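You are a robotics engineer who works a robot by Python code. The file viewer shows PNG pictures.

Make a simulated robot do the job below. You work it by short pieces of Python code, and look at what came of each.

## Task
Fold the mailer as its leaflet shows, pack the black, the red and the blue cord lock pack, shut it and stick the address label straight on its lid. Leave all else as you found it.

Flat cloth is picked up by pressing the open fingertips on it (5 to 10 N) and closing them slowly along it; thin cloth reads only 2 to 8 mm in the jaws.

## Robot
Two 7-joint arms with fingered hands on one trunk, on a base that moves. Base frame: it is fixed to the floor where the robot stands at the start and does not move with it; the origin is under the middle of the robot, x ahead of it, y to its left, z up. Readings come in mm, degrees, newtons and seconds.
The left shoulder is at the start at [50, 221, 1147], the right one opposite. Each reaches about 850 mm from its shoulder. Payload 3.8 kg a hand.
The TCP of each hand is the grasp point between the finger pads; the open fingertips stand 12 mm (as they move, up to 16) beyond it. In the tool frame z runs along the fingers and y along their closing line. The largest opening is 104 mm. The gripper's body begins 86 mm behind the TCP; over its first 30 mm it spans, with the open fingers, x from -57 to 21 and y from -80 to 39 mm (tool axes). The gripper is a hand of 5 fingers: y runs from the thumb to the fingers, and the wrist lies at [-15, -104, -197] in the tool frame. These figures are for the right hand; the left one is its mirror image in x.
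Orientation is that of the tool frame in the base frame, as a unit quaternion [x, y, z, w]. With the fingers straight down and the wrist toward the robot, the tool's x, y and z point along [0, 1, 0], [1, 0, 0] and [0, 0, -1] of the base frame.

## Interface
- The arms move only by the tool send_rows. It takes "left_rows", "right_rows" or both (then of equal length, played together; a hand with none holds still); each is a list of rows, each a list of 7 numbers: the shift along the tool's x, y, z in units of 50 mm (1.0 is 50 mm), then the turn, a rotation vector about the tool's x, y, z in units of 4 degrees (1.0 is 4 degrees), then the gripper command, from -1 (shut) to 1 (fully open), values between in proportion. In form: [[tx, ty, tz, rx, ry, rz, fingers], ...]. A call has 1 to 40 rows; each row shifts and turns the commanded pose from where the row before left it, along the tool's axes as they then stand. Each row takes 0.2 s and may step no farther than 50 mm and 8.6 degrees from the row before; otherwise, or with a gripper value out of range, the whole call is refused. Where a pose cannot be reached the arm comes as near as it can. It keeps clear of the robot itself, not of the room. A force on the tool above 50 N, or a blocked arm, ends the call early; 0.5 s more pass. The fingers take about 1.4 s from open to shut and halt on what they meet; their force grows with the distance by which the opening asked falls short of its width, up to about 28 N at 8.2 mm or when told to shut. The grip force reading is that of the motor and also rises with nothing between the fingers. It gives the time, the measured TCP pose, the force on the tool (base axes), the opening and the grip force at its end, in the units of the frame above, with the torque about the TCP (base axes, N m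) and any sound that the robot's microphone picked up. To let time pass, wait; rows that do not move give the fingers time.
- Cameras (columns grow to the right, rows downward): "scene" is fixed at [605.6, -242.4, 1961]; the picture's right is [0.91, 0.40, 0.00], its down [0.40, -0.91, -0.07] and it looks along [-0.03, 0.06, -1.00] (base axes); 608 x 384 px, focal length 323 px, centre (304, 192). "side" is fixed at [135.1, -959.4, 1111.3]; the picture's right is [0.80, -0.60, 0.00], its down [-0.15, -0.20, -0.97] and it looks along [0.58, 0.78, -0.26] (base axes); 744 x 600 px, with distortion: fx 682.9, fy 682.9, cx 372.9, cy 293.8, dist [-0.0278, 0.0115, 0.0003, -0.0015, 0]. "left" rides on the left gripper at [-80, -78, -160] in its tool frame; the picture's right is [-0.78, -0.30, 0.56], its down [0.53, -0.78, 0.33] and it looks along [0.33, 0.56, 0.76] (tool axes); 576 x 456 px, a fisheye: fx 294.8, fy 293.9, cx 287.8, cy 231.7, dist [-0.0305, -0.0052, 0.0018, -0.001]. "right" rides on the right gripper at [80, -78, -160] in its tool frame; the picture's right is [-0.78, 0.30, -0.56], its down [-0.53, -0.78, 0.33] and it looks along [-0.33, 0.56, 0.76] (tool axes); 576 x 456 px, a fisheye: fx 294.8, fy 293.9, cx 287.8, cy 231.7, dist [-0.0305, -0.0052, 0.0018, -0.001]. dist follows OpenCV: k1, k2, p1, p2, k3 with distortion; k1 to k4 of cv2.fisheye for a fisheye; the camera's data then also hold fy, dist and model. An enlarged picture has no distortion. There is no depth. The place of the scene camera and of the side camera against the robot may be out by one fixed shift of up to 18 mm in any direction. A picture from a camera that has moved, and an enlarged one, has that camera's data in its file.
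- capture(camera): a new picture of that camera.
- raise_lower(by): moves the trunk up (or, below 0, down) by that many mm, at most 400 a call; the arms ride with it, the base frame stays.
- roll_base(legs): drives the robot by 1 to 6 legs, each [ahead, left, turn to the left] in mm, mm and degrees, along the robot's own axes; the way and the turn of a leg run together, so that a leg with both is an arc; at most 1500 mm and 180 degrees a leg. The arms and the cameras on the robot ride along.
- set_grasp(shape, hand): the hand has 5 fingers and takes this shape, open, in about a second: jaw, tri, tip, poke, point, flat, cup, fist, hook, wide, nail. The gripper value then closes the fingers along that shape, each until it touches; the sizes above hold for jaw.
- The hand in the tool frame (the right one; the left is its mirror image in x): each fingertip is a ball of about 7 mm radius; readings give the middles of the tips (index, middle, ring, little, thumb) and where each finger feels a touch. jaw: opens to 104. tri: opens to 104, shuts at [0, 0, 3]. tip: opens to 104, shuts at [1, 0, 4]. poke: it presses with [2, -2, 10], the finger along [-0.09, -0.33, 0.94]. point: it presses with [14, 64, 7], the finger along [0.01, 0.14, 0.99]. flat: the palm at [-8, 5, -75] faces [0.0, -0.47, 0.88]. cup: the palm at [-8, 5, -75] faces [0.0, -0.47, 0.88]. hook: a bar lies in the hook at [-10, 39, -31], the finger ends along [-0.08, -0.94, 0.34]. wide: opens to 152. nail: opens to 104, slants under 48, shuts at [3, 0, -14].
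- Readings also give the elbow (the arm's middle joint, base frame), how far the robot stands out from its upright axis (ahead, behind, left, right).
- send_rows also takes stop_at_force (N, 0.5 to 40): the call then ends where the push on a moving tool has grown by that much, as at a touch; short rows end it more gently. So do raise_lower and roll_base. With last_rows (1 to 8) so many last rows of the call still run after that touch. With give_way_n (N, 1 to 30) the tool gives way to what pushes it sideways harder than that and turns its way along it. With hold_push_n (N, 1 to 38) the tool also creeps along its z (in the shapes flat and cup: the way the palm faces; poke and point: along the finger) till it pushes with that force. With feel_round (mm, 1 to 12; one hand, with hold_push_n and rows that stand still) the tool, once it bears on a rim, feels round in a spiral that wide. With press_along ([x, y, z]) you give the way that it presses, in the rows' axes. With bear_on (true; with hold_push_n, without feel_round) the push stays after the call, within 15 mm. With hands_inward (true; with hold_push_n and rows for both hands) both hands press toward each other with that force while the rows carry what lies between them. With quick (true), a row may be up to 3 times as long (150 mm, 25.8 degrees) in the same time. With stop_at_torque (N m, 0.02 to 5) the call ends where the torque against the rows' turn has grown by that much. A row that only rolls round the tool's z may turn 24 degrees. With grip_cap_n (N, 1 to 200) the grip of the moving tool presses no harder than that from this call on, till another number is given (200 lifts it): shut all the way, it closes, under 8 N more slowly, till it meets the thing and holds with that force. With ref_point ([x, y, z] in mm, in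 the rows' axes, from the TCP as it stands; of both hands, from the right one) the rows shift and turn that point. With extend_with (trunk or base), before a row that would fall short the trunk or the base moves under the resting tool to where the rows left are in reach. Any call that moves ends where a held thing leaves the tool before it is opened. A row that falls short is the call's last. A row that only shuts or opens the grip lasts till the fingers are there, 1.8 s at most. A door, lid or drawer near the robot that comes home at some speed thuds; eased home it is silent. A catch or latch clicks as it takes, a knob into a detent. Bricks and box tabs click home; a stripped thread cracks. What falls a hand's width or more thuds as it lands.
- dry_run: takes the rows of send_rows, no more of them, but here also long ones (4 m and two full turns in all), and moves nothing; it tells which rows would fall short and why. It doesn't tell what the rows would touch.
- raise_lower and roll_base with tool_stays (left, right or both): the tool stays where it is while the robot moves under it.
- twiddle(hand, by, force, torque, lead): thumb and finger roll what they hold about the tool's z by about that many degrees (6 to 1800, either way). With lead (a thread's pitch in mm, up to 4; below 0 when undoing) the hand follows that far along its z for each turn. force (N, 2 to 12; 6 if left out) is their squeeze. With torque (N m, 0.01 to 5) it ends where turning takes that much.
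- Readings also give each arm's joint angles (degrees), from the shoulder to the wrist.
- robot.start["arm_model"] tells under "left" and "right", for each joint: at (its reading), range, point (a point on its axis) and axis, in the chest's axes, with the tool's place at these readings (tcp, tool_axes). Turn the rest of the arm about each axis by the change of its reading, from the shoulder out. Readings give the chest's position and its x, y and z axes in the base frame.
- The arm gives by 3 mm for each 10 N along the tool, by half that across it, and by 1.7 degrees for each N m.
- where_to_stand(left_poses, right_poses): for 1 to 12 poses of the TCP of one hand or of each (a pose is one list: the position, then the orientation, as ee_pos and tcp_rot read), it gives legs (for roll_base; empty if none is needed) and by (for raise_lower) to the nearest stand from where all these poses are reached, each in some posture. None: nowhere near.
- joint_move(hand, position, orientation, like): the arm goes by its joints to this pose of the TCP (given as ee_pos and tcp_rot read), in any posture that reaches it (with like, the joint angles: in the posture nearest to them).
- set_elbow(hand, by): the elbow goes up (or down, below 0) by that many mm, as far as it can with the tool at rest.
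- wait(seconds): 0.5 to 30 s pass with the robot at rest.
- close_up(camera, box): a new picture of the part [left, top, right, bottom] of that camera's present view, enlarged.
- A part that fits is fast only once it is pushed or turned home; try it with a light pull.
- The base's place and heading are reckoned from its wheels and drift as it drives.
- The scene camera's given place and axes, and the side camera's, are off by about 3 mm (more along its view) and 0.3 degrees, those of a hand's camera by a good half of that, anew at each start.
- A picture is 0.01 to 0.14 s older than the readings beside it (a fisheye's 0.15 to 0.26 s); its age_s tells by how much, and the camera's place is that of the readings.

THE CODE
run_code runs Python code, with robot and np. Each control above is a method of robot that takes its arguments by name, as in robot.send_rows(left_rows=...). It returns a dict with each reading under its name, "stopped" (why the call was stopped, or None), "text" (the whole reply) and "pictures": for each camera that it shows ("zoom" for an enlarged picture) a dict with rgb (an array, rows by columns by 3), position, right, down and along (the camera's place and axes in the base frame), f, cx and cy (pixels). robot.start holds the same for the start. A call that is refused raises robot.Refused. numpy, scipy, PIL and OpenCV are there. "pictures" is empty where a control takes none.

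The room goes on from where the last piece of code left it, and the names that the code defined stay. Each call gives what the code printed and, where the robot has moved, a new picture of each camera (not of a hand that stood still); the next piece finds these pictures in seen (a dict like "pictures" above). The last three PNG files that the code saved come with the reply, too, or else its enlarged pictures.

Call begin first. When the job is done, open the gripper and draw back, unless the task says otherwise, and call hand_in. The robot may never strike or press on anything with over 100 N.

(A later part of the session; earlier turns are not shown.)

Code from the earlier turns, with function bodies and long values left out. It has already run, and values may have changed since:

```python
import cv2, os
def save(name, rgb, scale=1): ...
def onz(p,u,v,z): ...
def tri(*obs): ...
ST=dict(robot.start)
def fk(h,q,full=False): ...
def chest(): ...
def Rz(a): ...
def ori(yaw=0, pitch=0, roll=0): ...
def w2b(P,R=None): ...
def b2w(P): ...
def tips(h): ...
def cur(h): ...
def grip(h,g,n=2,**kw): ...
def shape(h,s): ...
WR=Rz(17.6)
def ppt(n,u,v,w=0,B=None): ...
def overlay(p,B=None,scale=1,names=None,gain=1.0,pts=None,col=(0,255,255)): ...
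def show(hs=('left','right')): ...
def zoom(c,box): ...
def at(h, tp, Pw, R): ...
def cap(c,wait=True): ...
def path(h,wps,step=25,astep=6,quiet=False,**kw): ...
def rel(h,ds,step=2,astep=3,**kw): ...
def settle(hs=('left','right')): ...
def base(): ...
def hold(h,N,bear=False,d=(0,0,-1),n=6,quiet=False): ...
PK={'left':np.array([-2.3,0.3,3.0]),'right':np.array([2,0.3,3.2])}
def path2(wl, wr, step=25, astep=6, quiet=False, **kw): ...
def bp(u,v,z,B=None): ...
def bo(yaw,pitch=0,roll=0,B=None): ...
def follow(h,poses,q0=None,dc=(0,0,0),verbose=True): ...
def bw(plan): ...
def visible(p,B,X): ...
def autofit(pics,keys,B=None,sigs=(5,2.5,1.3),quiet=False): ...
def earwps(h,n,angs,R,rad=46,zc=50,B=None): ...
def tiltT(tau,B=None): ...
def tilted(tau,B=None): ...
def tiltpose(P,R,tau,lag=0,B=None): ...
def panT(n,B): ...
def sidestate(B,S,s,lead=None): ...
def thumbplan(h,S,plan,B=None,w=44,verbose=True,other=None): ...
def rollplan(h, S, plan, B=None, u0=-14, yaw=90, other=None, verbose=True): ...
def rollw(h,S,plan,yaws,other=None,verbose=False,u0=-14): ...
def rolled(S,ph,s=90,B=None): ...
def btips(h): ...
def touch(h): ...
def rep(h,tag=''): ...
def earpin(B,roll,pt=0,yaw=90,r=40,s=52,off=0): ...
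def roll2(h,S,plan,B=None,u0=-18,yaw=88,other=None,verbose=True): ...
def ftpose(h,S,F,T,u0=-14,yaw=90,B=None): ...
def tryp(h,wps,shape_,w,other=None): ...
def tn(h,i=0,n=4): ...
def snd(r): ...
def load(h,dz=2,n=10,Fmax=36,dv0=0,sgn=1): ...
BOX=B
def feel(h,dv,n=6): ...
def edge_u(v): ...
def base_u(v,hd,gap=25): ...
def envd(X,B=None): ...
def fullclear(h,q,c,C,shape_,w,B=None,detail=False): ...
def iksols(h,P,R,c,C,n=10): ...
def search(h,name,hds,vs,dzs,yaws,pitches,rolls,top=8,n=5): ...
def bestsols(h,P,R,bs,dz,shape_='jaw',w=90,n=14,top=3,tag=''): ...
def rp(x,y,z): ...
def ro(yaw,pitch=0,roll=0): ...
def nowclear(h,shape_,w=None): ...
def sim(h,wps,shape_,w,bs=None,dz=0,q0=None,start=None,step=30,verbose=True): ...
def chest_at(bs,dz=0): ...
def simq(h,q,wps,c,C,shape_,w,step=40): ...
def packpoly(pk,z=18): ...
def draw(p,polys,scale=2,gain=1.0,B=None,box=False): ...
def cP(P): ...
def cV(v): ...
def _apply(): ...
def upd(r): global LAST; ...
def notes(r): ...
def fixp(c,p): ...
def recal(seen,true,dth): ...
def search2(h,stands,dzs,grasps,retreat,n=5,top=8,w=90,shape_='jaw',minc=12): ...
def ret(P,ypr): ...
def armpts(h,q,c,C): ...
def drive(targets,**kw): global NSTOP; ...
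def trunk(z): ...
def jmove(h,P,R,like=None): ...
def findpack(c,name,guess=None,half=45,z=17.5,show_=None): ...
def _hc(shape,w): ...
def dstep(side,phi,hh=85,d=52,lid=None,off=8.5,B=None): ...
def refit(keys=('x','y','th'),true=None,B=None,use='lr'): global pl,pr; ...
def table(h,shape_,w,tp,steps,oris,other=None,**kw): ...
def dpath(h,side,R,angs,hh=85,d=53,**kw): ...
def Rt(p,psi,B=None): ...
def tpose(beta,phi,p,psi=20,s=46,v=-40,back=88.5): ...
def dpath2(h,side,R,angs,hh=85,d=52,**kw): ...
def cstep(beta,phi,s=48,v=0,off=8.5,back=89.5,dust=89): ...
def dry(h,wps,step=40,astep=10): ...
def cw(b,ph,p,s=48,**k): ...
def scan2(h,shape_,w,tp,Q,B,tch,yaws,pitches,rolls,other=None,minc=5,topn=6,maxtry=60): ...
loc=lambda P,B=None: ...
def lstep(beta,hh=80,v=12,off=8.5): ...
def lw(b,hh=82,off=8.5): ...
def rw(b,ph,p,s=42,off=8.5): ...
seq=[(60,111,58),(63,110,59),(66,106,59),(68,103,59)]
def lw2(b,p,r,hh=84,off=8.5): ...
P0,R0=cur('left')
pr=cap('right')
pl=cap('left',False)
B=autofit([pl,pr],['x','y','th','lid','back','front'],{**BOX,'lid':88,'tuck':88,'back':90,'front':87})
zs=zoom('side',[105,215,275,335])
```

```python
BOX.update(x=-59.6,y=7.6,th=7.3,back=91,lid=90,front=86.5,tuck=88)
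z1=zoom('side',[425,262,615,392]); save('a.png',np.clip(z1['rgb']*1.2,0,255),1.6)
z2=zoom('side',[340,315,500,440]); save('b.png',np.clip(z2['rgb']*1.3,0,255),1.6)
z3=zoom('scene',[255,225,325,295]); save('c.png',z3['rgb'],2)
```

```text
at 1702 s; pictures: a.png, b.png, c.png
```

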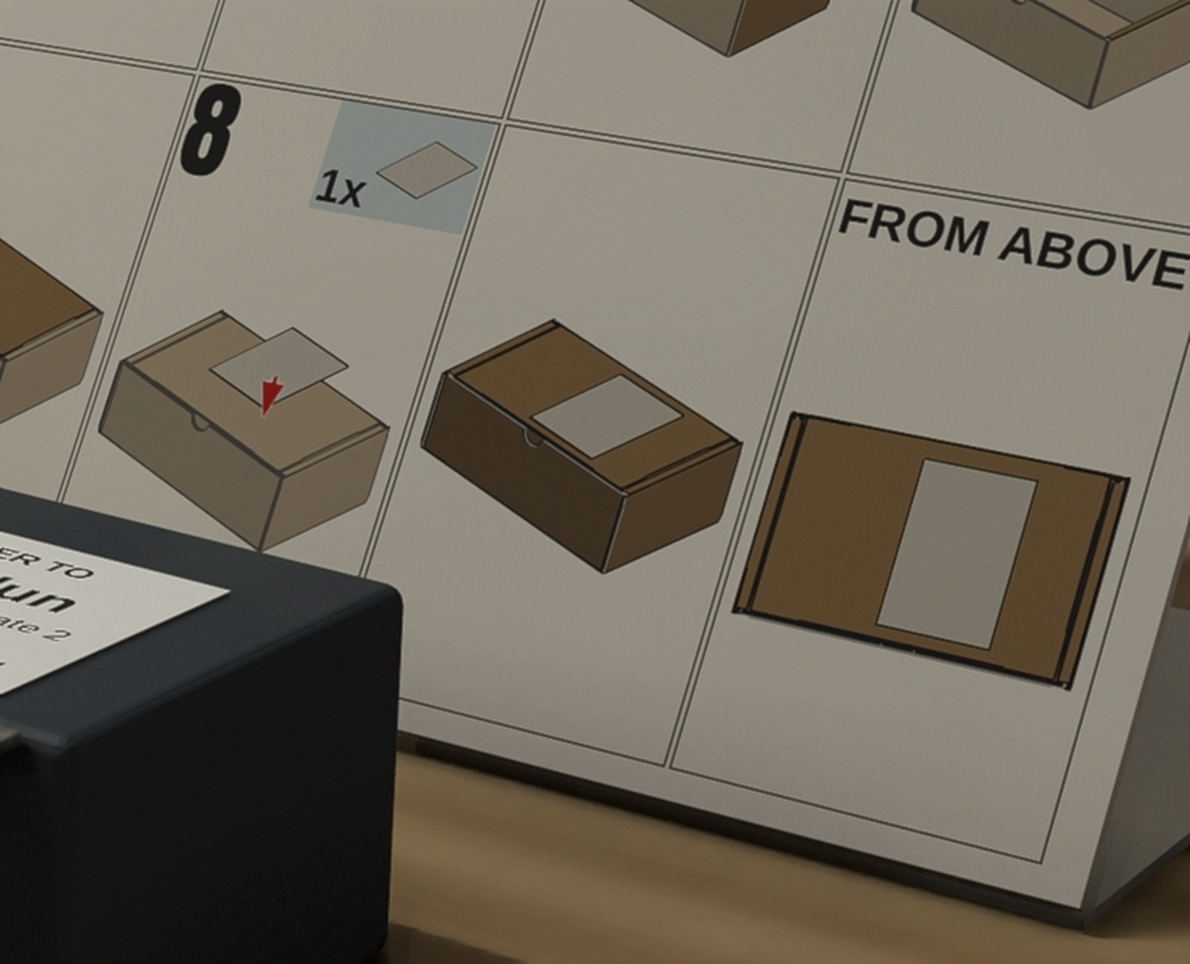

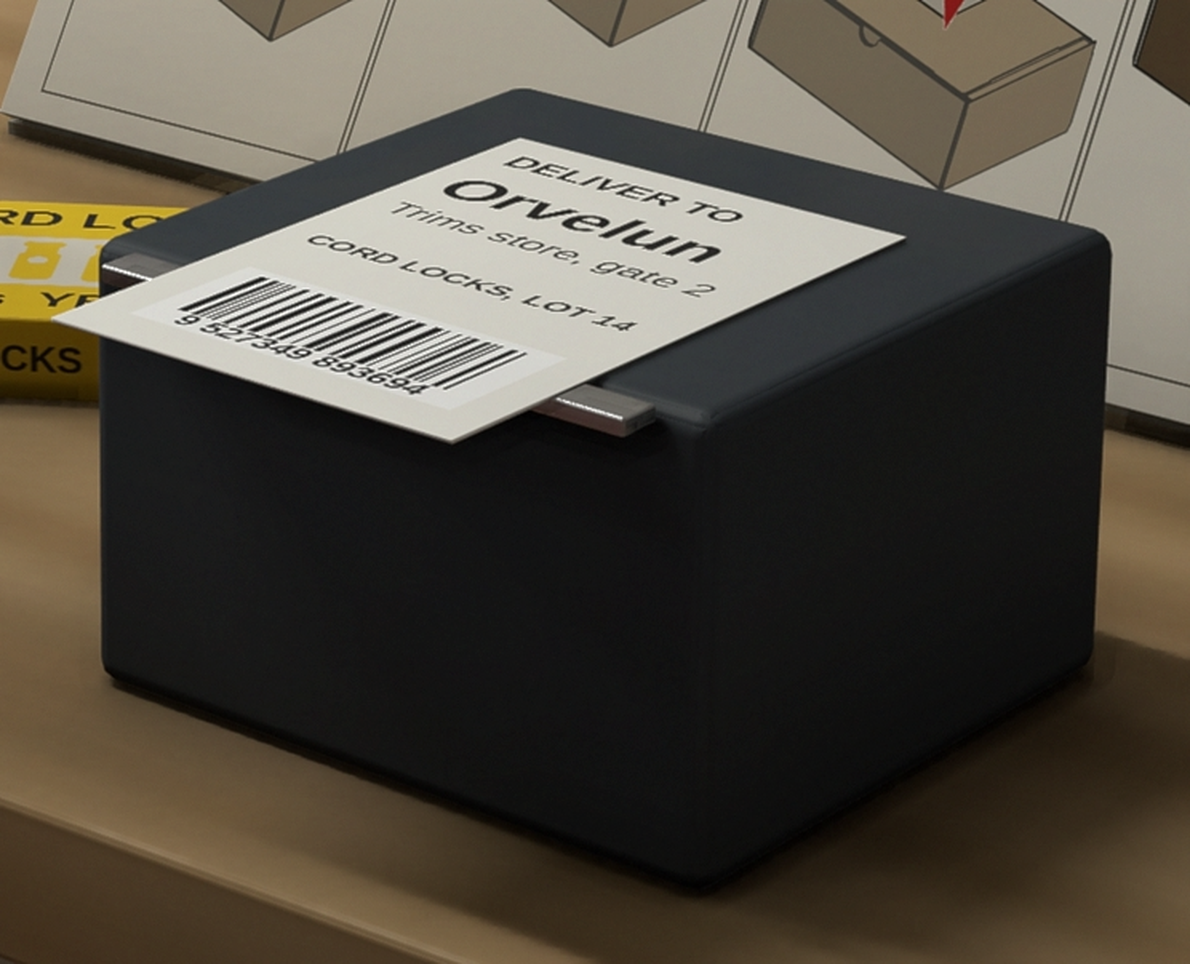

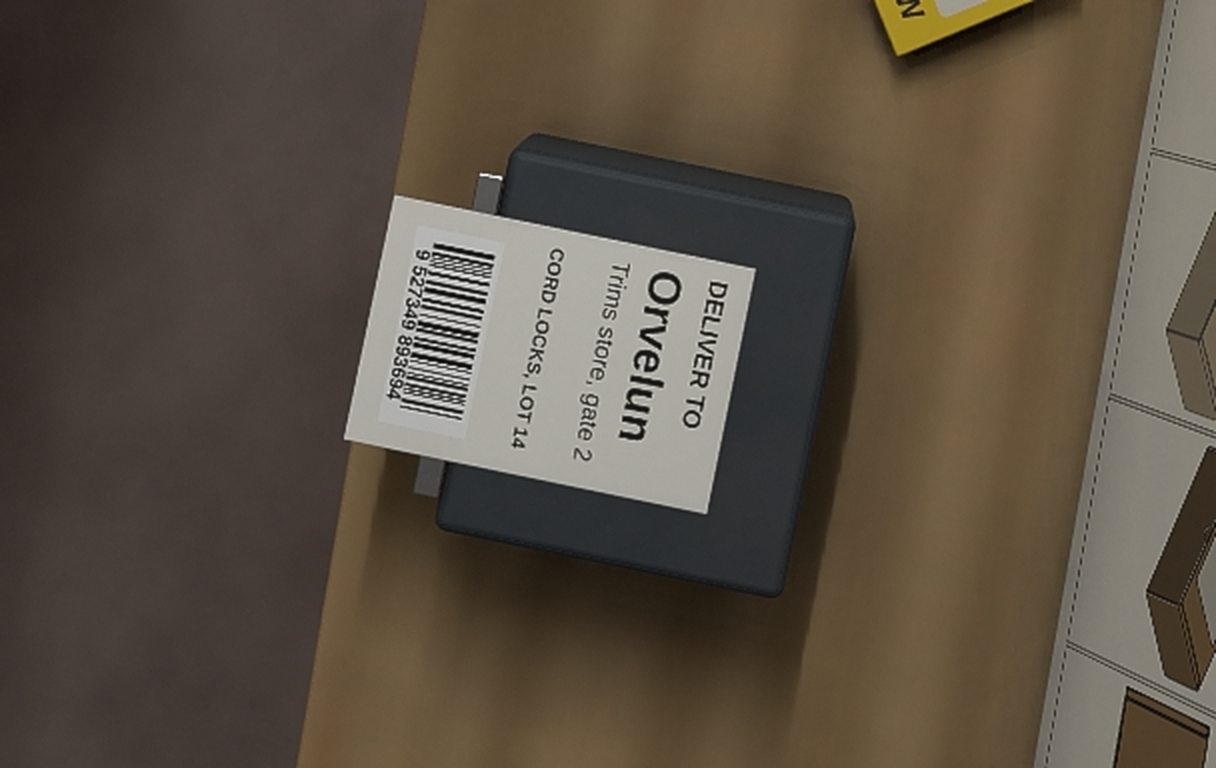

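```python
Hm=cv2.getPerspectiveTransform(np.float32([[793,412],[1130,479],[1069,689],[733,611]]),np.float32([[70.2,114.1],[70.2,-114.1],[-70.2,-114.1],[-70.2,114.1]]))
Lq=cv2.perspectiveTransform(np.float32([[[924,459],[1038,482],[989,650],[876,624]]]),Hm)[0]; print(Lq.round(1),Lq.mean(0))
cs=[((518,138),(756,268)),((908,237),(707,514)),((453,443),(344,438)),((51,318),(395,195))]
LC=[]
for (a,b) in cs:
    X,e=tri((z2,a[0]/1.6,a[1]/1.6),(z3,b[0]/2,b[1]/2)); LC.append(b2w(X)); print(b2w(X).round(1),e)
LC=np.array(LC); print([np.linalg.norm(LC[i]-LC[(i+1)%4]).round(1) for i in range(4)], np.degrees(np.arctan2(*(LC[0]+LC[1]-LC[2]-LC[3])[[1,0]])))
```

```text
[[ 56.5  18.6]
 [ 56.5 -58. ]
 [-57.3 -58.2]
 [-57.2  17.9]] [ -0.4  -19.92]
[-143.8 -509.    74.8] [0.3, 0.3]
[-150.6 -584.6   74.9] [0.4, 0.4]
[-263.3 -574.6   74.4] [0.3, 0.3]
[-256.4 -499.4   74.7] [0.1, 0.1]
[np.float64(75.9), np.float64(113.1), np.float64(75.5), np.float64(113.0)] -4.973235720841104
at 1702 s; pictures: none, as the robot has not moved
```

```python
pr=cap('right'); pl=cap('left',False)
bl0=autofit([pl],['x','y','th'],BOX); br0=autofit([pr],['x','y','th'],BOX)
drive([(-650,-55,None)],tool_stays='both')
r=upd(robot.raise_lower(by=float(410-base()[2][2]),tool_stays='both')); notes(r); settle(); print(base()); show()
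pr=cap('right'); pl=cap('left',False)
bl=autofit([pl],['x','y','th'],BOX); br=autofit([pr],['x','y','th'],BOX)
```

```text
{'x': -59.8, 'y': 8.6, 'th': 7.1}
{'x': -59.0, 'y': 7.3, 'th': 7.9}
(array([-650.8,  -56.2]), 4.6, array([-669.,  -56.,  498.]))
(array([-650.9,  -56.2]), 4.6, array([-650.,  -53.,  410.]))
L P [-80.   69.7 203.1] ypr [-18.   17.8  -8.1] F [0.1 0.2 0.1] w 0.0 idx [-80.7  67.4 199.8] th [-95.   74.3 242.7] el [-463  343  234] q [ 46  37 -38 109  39 -62  30] 
R P [-135.3 -106.   207.4] ypr [27.  24.9 -0. ] F [ 0.4  0.5 -0.2] w 0.3 idx [-135.4 -102.8  204.7] th [-155.8 -109.4  243.3] el [-442 -483  270] q [ 44  54 -48 130  25 -57  47] 
{'x': -59.5, 'y': 9.0, 'th': 6.9}
{'x': -58.7, 'y': 3.8, 'th': 7.5}
at 1710 s; pictures: scene, right, left, side
```

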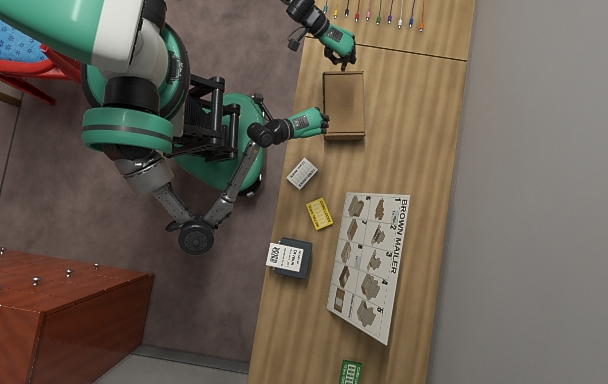

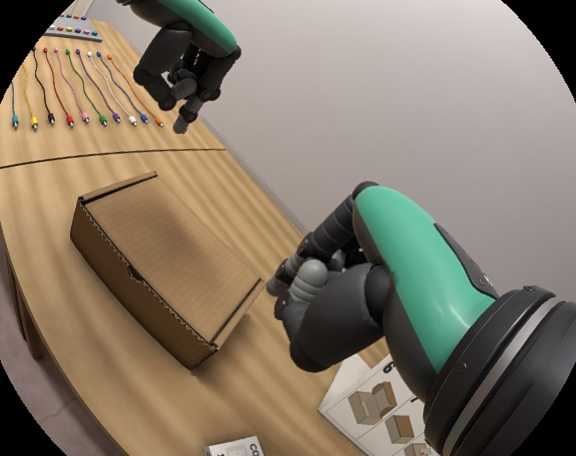

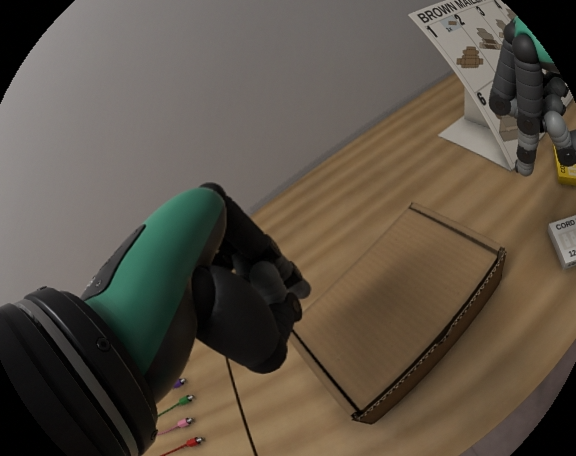

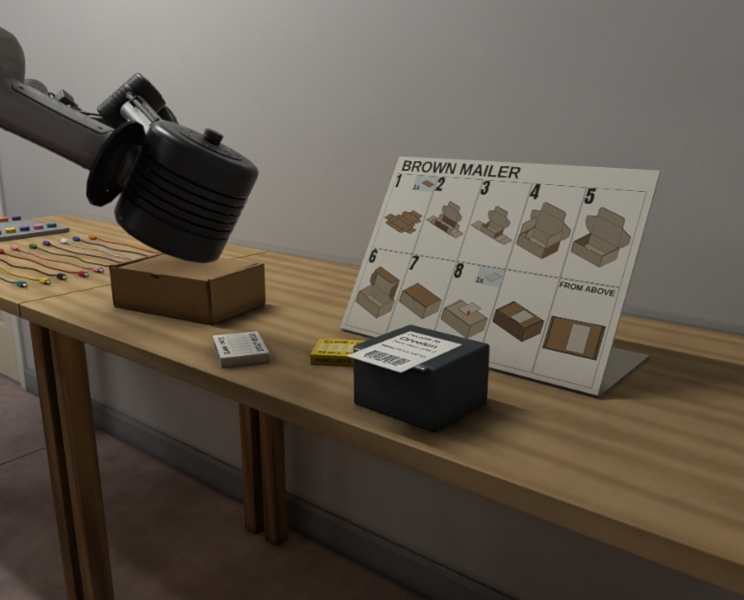

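```python
shape('right','tri'); grip('right',40/52-1,n=2)
print(ST['right_fingertips'])
LF=(LC[2]+LC[3])/2; LH=-5.0; e=Rz(LH)@np.array([1,0,0.])
Rg=ori(LH,85,0)
def gp(d,dz=0,R=None): 
    R=Rg if R is None else R
    return at('right',(-1,0,3),LF+e*d+[0,0,dz],R),R
w=[(np.array([-200,-330,215.]),ori(10,35)),(np.array([-270,-560,170.]),ori(LH,50)),gp(-45,20,ori(LH,75)),gp(-25),gp(11)]
sim('right',w,'tri',40); dry('right',w)
path('right',w[:2],step=25,astep=5)
pr=cap('right'); save('a.png',overlay(pr,scale=2,names=[],pts=LC))
```

```text
[[8.9, 27.4, 4.3], [-8.4, 26.6, 4.3], [-25.3, -7.2, -54.8], [-37.6, -8.1, -61.4], [0.0, -27.8, 2.6]]
[-200. -330.  215.] (121.7, 'box:t') err 13.5 mg 3 [ 41 113 -65 141 -31 -28 125] el [-612. -553.  485.]
[-270. -560.  170.] (62.0, 'disp:t') err 9.9 mg 3 [  66  124 -113  122  -87  -47  169] el [-699. -538.  465.]
[-307. -532.   95.] (50.3, 'disp:t') err 1.6 mg 3 [  21   89  -98   99  -84 -106  168] el [-565. -561.  371.]
[-288. -534.   75.] (32.6, 'disp:f0') err 1.8 mg 3 [  -7   75  -62   84  -90 -107  169] el [-579. -547.  307.]
[-252. -537.   75.] (-1.0, 'disp:t') err 2.9 mg 3 [  -2   74  -61   82  -90 -102  169] el [-572. -543.  299.]
18 right hand would fall short: row 5, 6, 7, 15, 16, 17, 18 (row 5: joint 4 at its end (1 is at the shoulder); short by 40.0 mm and 3.0 degrees; another posture of the arm reaches the last pose; with extend_with the robot looks for a place from which the rows are in reach)
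right fingertips at the last pose, as now bent (base frame): [[519.0, -415.0, 882.0], [523.0, -433.0, 882.0], [464.0, -460.0, 854.0], [460.0, -473.0, 853.0], [515.0, -425.0, 828.0]]
off by [ 93.1 305.1  42.4]
  > right hand out of reach, approached as far as the arm can: row 7 (row 7: joint 4 at its end (1 is at the shoulder); short by 9.0 mm and 1.0 degrees)
R P [-176.9 -254.9  212.4] ypr [16.1 31.8 -0.2] F [ 0.   0.9 -0.9] w 39.9 idx [-154.8 -239.2  223.2] th [-198.2 -261.1  195.5] el [-557 -559  441] q [ 23  99 -38 144  -2 -37  94]
at 1716 s; pictures: scene, right, side, a.png
```

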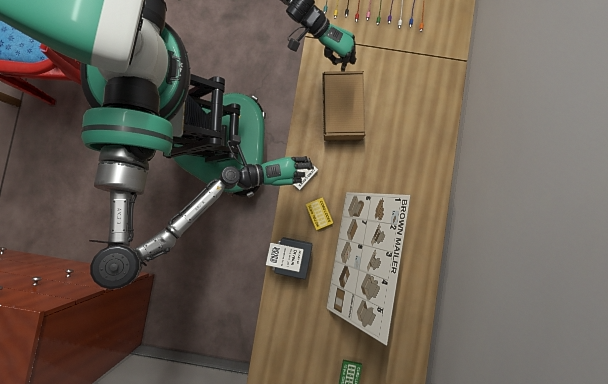

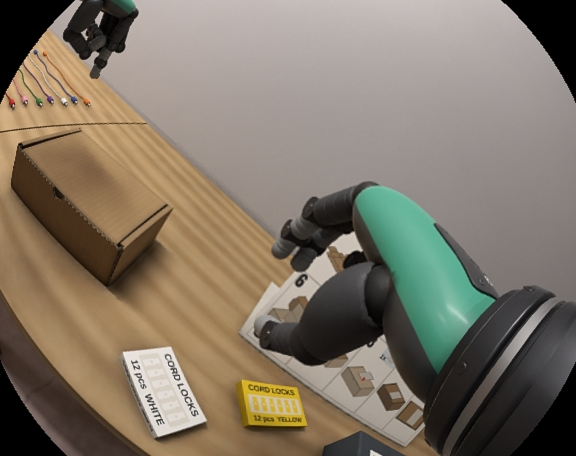

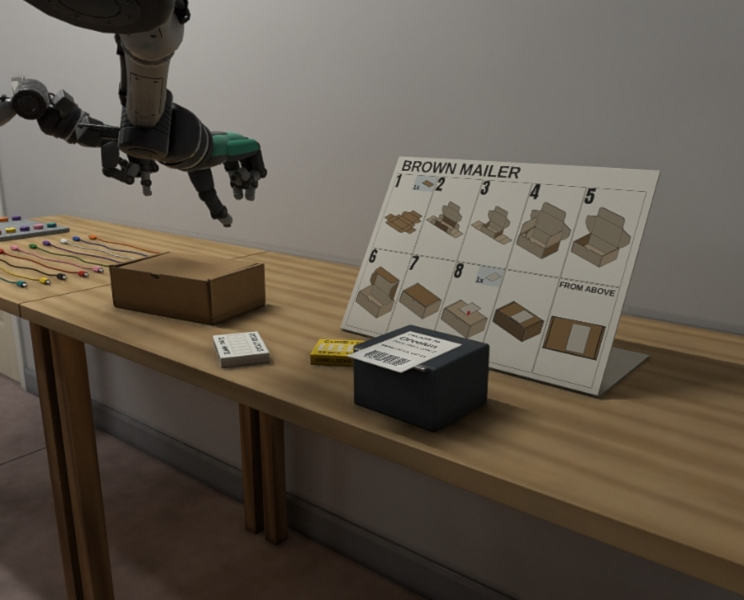

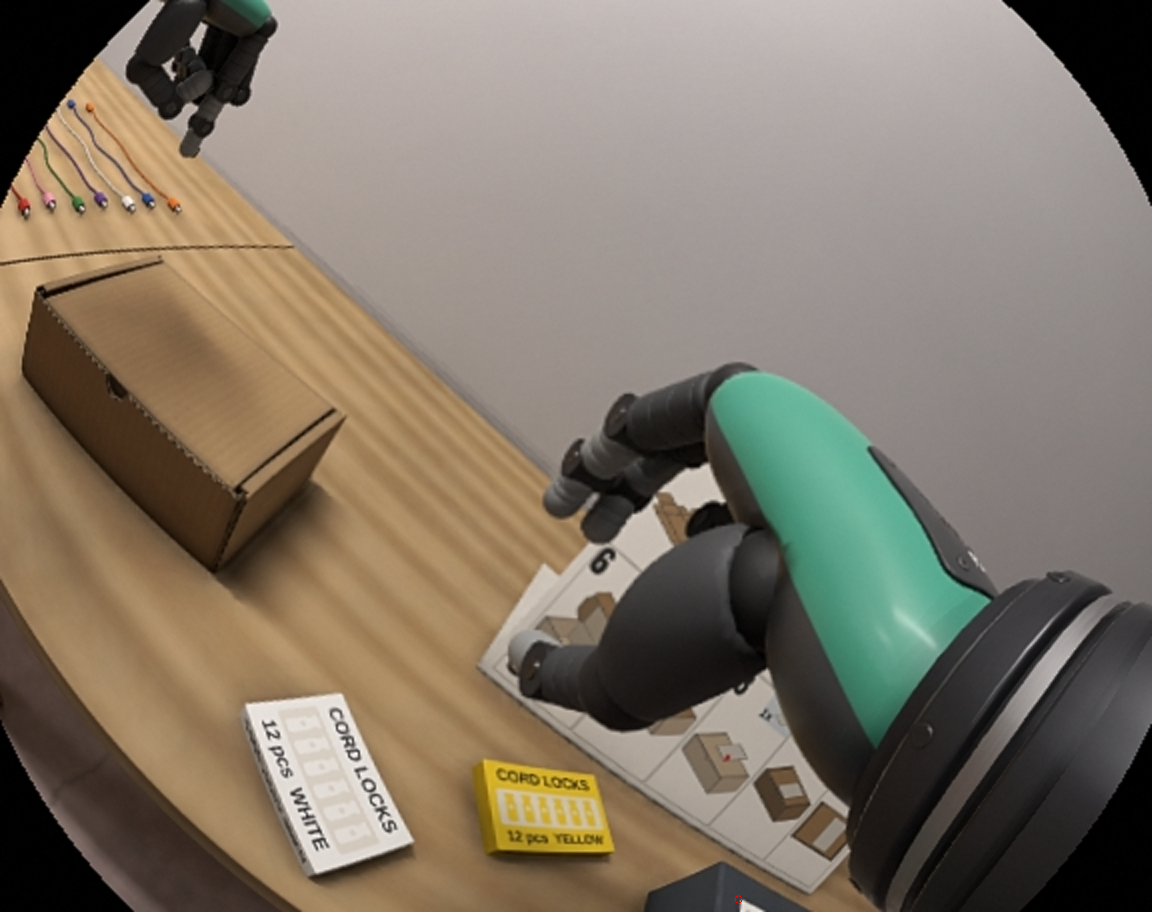

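```python
print([ (k,ST[k]) for k in ST if 'stand' in k or 'axis' in k])
Rp_=bo(0,74,0); Pp=bp(-42,-20,106)
for bs,dz in(((-760,-300,4.6),0),((-800,-300,4.6),-40),((-760,-250,4.6),-40),((-820,-280,4.6),-60)):
    bestsols('right',*gp(11),bs,dz,'tri',10,top=2,tag=f'pick {bs} {dz}')
for bs,dz in(((-650,-55,4.6),0),((-650,60,4.6),0),((-680,40,4.6),-40)):
    bestsols('right',Pp,Rp_,bs,dz,'tri',10,top=2,tag=f'place {bs} {dz}')
```

```text
[('stands out', [615.0, 362.0, 459.0, 584.0])]
pick (-760, -300, 4.6) 0 14
    (-4.8, 'disp:f0') [-10  19 -12  88  37  57 -24] [-745. -610.  130.] 42
    (-4.9, 'disp:f0') [ 27  51 -78  88 -91 -91 138] [-609. -718.  216.] 24
pick (-800, -300, 4.6) -40 11
    (-4.8, 'disp:f0') [ -4 -11  16  93 -17  43  11] [-769. -469.   77.] 12
    (-4.9, 'disp:f0') [ -5  22 -13  93  44  50 -30] [-758. -621.   91.] 45
pick (-760, -250, 4.6) -40 14
    (-4.7, 'disp:f0') [ 21  62 -68  98  89  88 -40] [-628. -707.  211.] 27
    (-4.9, 'disp:f0') [ -8 -14  26  98 -26  46  24] [-751. -415.   81.] 9
pick (-820, -280, 4.6) -60 13
    (-4.9, 'disp:f0') [-4  5  5 95 13 39 -7] [-781. -529.   54.] 28
    (-4.9, 'disp:f0') [  81   50 -135   95  -59 -107  144] [-548. -691.  263.] 8
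place (-650, -55, 4.6) 0 14
    (4.1, 'box:t') [ 48  23 -93  86 109  80 -62] [-400. -345.  200.] 35
    (4.1, 'box:t') [  18   14  -52   86 -105  -53  117] [-513. -313.  127.] 37
place (-650, 60, 4.6) 0 14
    (4.1, 'box:t') [  65   39 -115   97  -62  -90  130] [-380. -303.  272.] 25
    (4.1, 'box:t') [ -7 -12  -2  97 -16  27   4] [-635.  -98.  121.] 11
place (-680, 40, 4.6) -40 10
    (4.2, 'box:t') [   6   15  -28  100 -116  -32  123] [-590. -238.   79.] 38
    (4.1, 'box:t') [  3   9 -22 100  52  27 -50] [-607. -209.   73.] 32
at 1716 s; pictures: none, as the robot has not moved
```

```python
settle()
drive([(-770,-300,None)])
show()
def jcheck(h,q1,shape_,w):
    c,C=chest(); c=b2w(c); C=WR.T@C; q0=np.array(ST[h+'_joint angles'],float)
    for t in np.linspace(0,1,7):
        q=q0+(np.array(q1)-q0)*t; p,r=fk(h,q); print((C@p+c).round(),fullclear(h,q,c,C,shape_,w))
Pv,Rv=np.array([-335,-545,190.]),ori(LH,72)
res=follow('right',[(Pv,Rv)],q0=[-5,22,-13,110,44,40,-30]); jcheck('right',res[0][0],'tri',40)
sim('right',[gp(-50,25,ori(LH,80)),gp(-25),gp(11),gp(11,30),gp(-40,80,ori(LH,78))],'tri',40,q0=res[0][0])
```

```text
(array([-771.1, -299.9]), 4.2, array([-770., -296.,  411.]))
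L P [-201.6 -176.5  204.5] ypr [-18.   17.7  -8.2] F [-0.1 -0.2 -0.2] w 0.0 idx [-202.4 -178.7  201.2] th [-216.6 -171.8  244.1] el [-580   99  234] q [ 46  37 -38 109  39 -62  30] 
R P [-298.7 -499.7  213.7] ypr [16.  31.8 -0.1] F [-0.3  0.6  0.6] w 39.9 idx [-276.6 -484.1  224.5] th [-320.1 -505.8  196.8] el [-679 -803  438] q [ 23  99 -38 144  -1 -37  94] 
[-37  16   3 133  56  26 -45] 0.0 0.0 el [-876. -608.  181.]
[-299. -499.  214.] (126.8, 'disp:t')
[-332. -414.  181.] (135.4, 'disp:f1')
[-357. -352.  187.] (174.4, 'disp:f3')
[-360. -327.  213.] (203.4, 'disp:f3')
[-342. -352.  237.] (200.3, 'disp:t')
[-322. -428.  233.] (148.7, 'disp:t')
[-335. -545.  190.] (115.9, 'disp:t')
[-312. -531.  100.] (61.7, 'disp:t') err 0.0 mg 17 [-23  26 -13 106  48  53 -35] el [-807. -642.  160.]
[-288. -534.   75.] (32.5, 'disp:f0') err 0.0 mg 45 [-13  25 -18  92  45  61 -29] el [-765. -634.  144.]
[-252. -537.   75.] (-1.4, 'disp:t') err 0.0 mg 47 [ -7  24 -18  87  45  59 -28] el [-736. -628.  137.]
[-252. -537.  105.] (-1.4, 'disp:t') err 0.0 mg 49 [ -9  26 -16  94  48  55 -31] el [-746. -635.  142.]
[-303. -532.  155.] (18.4, 'disp:t') err 0.0 mg 26 [-25  28  -9 118  58  44 -45] el [-813. -653.  168.]
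at 1720 s; pictures: scene, right, left, side
```

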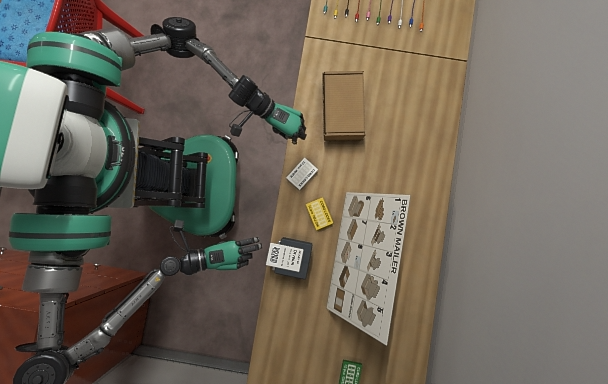

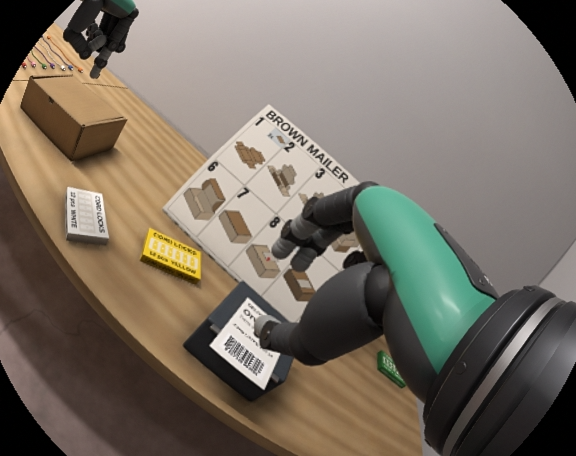

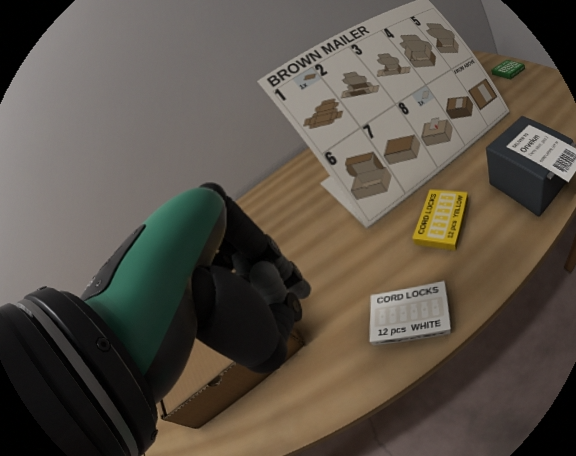

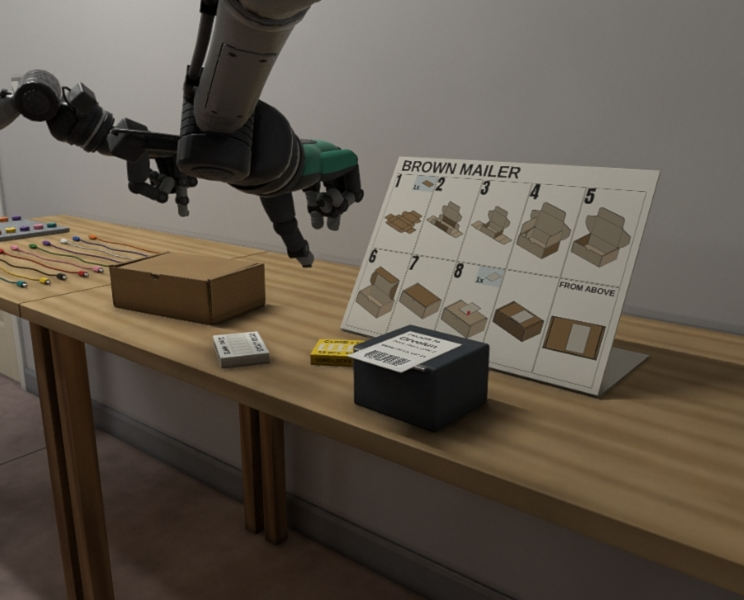

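```python
zr=zoom('right',[190,280,310,400]); save('a.png',overlay(zr,scale=1.6,names=[],pts=LC))
P0,R0=cur('left'); path('left',[(P0+[0,130,30],R0)],step=25)
```

```text
L P [-202.3  -46.2  232.5] ypr [-17.9  17.7  -8. ] F [ 0.1 -0.3  1.2] w 0.0 idx [-203.1  -48.5  229.2] th [-217.4  -41.7  272.1] el [-627  159  273] q [ 43  52 -27 106  61 -58  14]
at 1721 s; pictures: scene, left, side, a.png
```

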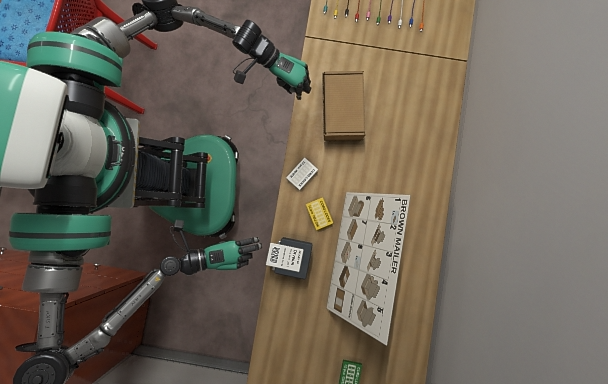

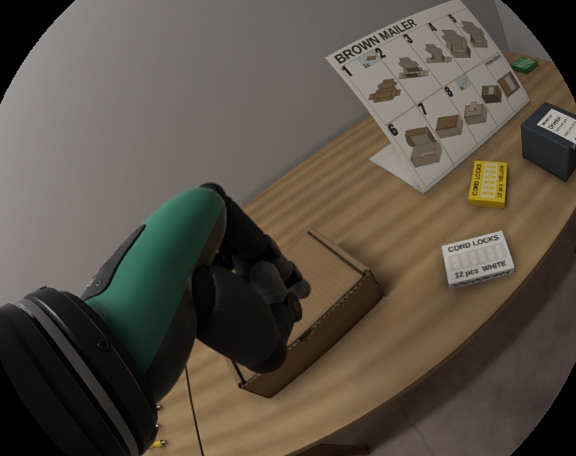

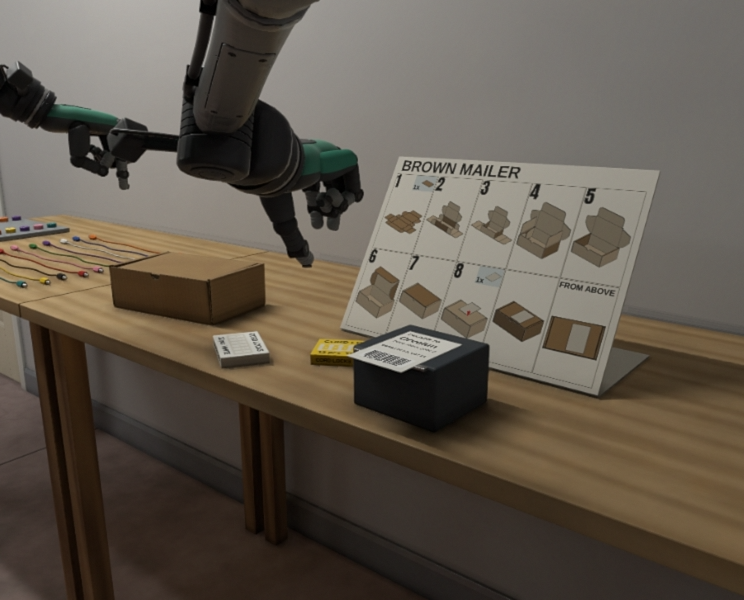

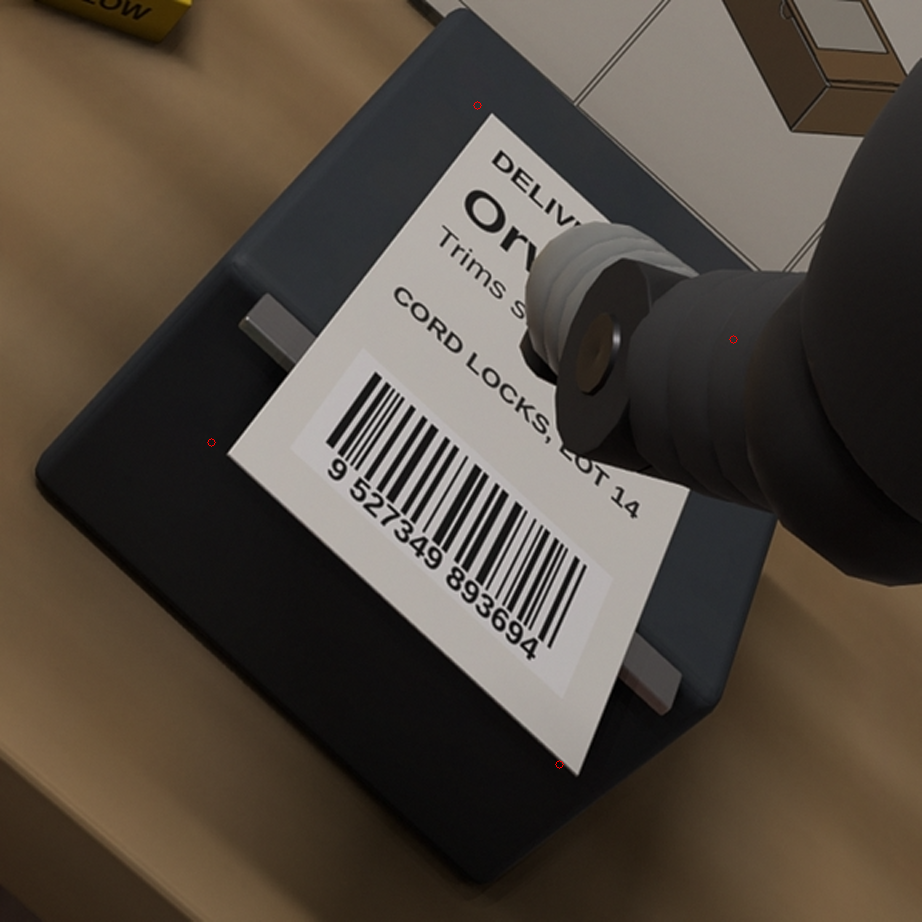

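```python
for uv in((493,114),(579,776),(228,454)): print(b2w(onz(zr,uv[0]/1.6,uv[1]/1.6,w2b(LC[0])[2])).round(1))
LF=LF+np.array([0,-2,0])
jmove('right',Pv,Rv,like=res[0][0])
w=[gp(-55,25,ori(LH,80)),gp(-22)]
dry('right',w+[gp(11)])
path('right',w,step=15,astep=4)
print(tips('right')[[0,1,4]].round(1))
zs=zoom('side',[280,290,460,440]); save('a.png',overlay(zs,scale=1.4,names=[],pts=np.vstack([LC,tips('right')[[0,1,4]]]),gain=1.4))
pr=cap('right'); save('b.png',overlay(pr,scale=2,names=[],pts=np.vstack([LC,tips('right')[[0,1,4]]]),gain=1.3))
z3=zoom('scene',[240,225,320,295]); save('c.png',overlay(z3,scale=1.5,names=[],pts=np.vstack([LC,tips('right')[[0,1,4]]])))
```

```text
[-142.8 -513.1   74.8]
[-263.  -578.3   74.8]
[-256.3 -502.7   74.8]
Traceback (most recent call last):
  File "code260", line 4, in <module>
    jmove('right',Pv,Rv,like=res[0][0])
    ~~~~~^^^^^^^^^^^^^^^^^^^^^^^^^^^^^^
  File "code183", line 5, in jmove
    r=upd(robot.joint_move(**kw)); notes(r); settle((h,)); show(h); return r
          ~~~~~~~~~~~~~~~~^^^^^^
Refused: it found no way there; nothing moved
at 1721 s; pictures: scene, side
```

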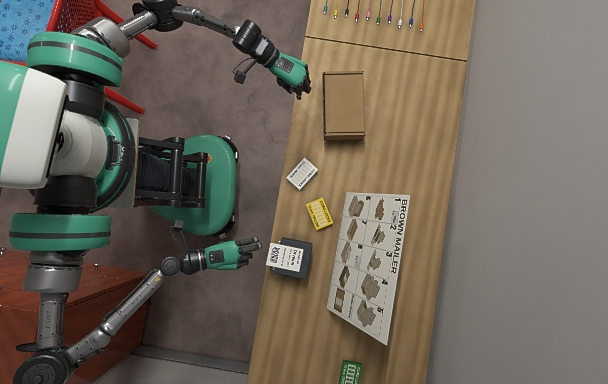

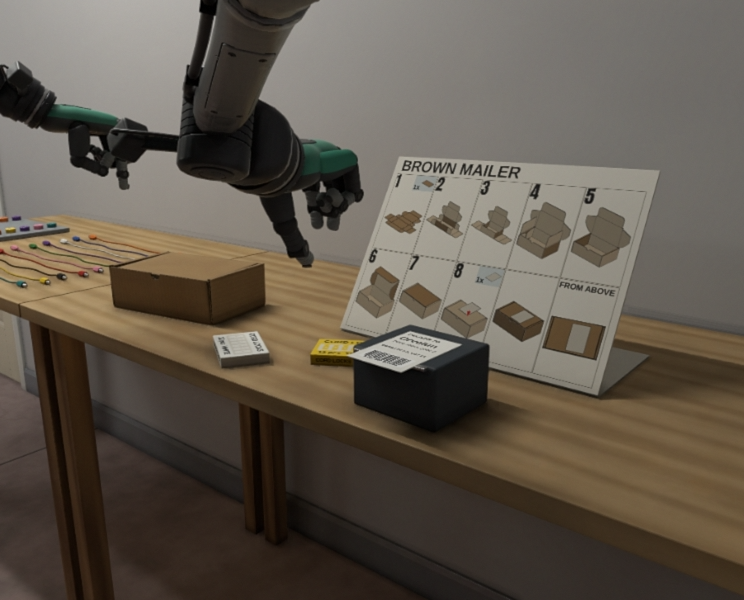

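```python
P0,R0=cur('right')
path('right',[(np.array([-235,-480,235.]),ori(16,40))],step=20,astep=4)
r=upd(robot.set_elbow(hand='right',by=-280)); notes(r); settle(('right',)); show('right')
w=[(np.array([-270,-500,225.]),ori(10,68)),(np.array([-320,-540,165.]),ori(LH,76)),gp(-55,25,ori(LH,80)),gp(-22),gp(11)]
sim('right',w,'tri',40); dry('right',w)
```

```text
R P [-235.7 -481.5  233.5] ypr [15.9 39.7 -0.1] F [-0.1 -0.1  0.2] w 39.9 idx [-215.3 -466.4  247.7] th [-254.7 -487.   213.7] el [-649 -794  355] q [ 25  81 -35 134  -1 -38  80] 
  > right hand out of reach, approached as far as the arm can: row 1
R P [-235.6 -481.1  233.4] ypr [15.9 39.8 -0. ] F [-0.1  0.2  0.3] w 39.9 idx [-215.2 -466.   247.6] th [-254.5 -486.5  213.6] el [-693 -570  120] q [  4  10   9 134  26 -56  -9] 
[-270. -500.  225.] (110.6, 'disp:t') err 0.0 mg 8 [-21  15   6 132  28   0 -10] el [-806. -601.  142.]
[-320. -540.  165.] (87.3, 'disp:t') err 0.0 mg 14 [-31   7   3 124  29  28 -23] el [-862. -563.  159.]
[-317. -533.  100.] (66.7, 'disp:t') err 0.0 mg 25 [-26  16  -5 107  35  47 -26] el [-829. -600.  151.]
[-285. -536.   75.] (29.8, 'disp:f0') err 0.0 mg 41 [-14  19 -11  92  35  57 -23] el [-776. -607.  136.]
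[-252. -539.   75.] (-1.4, 'disp:t') err 0.0 mg 42 [ -8  20 -13  87  38  57 -24] el [-745. -609.  131.]
11 every row is in reach
right fingertips at the last pose, as now bent (base frame): [[520.0, -415.0, 883.0], [524.0, -433.0, 883.0], [465.0, -460.0, 855.0], [461.0, -472.0, 854.0], [516.0, -425.0, 829.0]]
at 1726 s; pictures: scene, right, side
```

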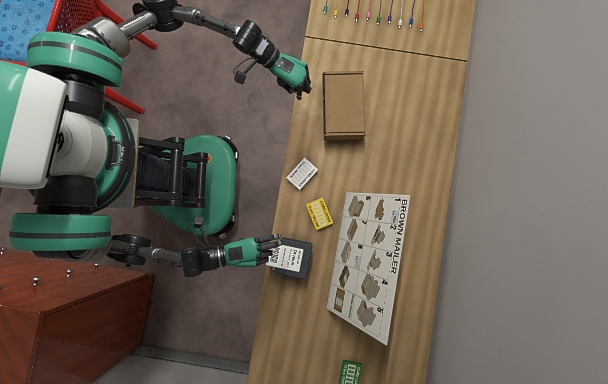

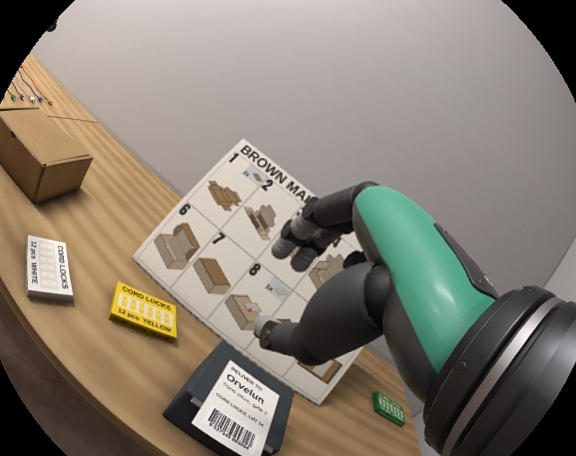

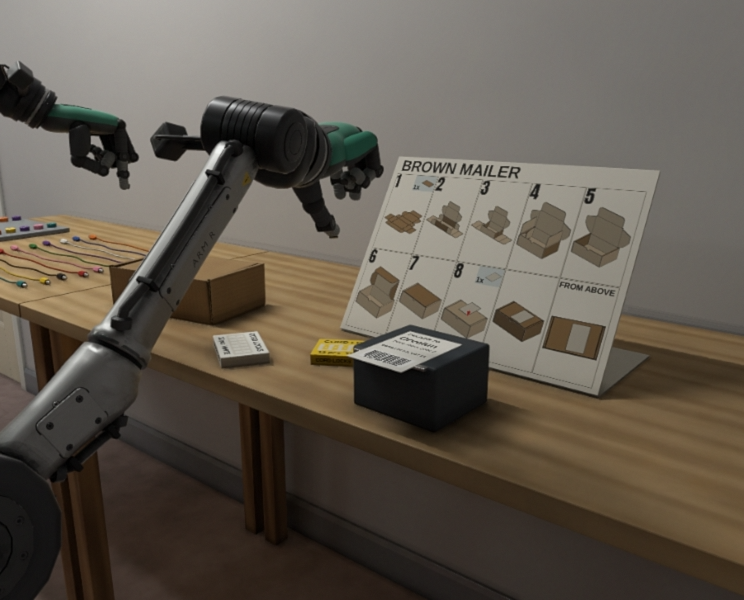

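```python
path('right',w[:4],step=18,astep=4)
print(tips('right')[[0,1,4]].round(1))
zs=zoom('side',[280,290,460,440]); save('a.png',overlay(zs,scale=1.4,names=[],pts=np.vstack([LC,tips('right')[[0,1,4]]]),gain=1.4))
pr=cap('right'); save('b.png',overlay(pr,scale=2,names=[],pts=np.vstack([LC,tips('right')[[0,1,4]]]),gain=1.3))
z3=zoom('scene',[240,225,320,295]); save('c.png',overlay(z3,scale=1.5,names=[],pts=np.vstack([LC,tips('right')[[0,1,4]]])))
```

```text
R P [-283.9 -534.7   77.2] ypr [-5.  85.1  0.1] F [ 0.7 -1.3 -0.9] w 39.9 idx [-276.5 -526.5  104.2] th [-283.7 -534.7   49.3] el [-783 -583  128] q [-15  14  -6  92  28  55 -19] 
[[-276.5 -526.5  104.2]
 [-278.1 -543.7  103.3]
 [-283.7 -534.7   49.3]]
at 1731 s; pictures: scene, right, side, a.png, b.png, c.png
```

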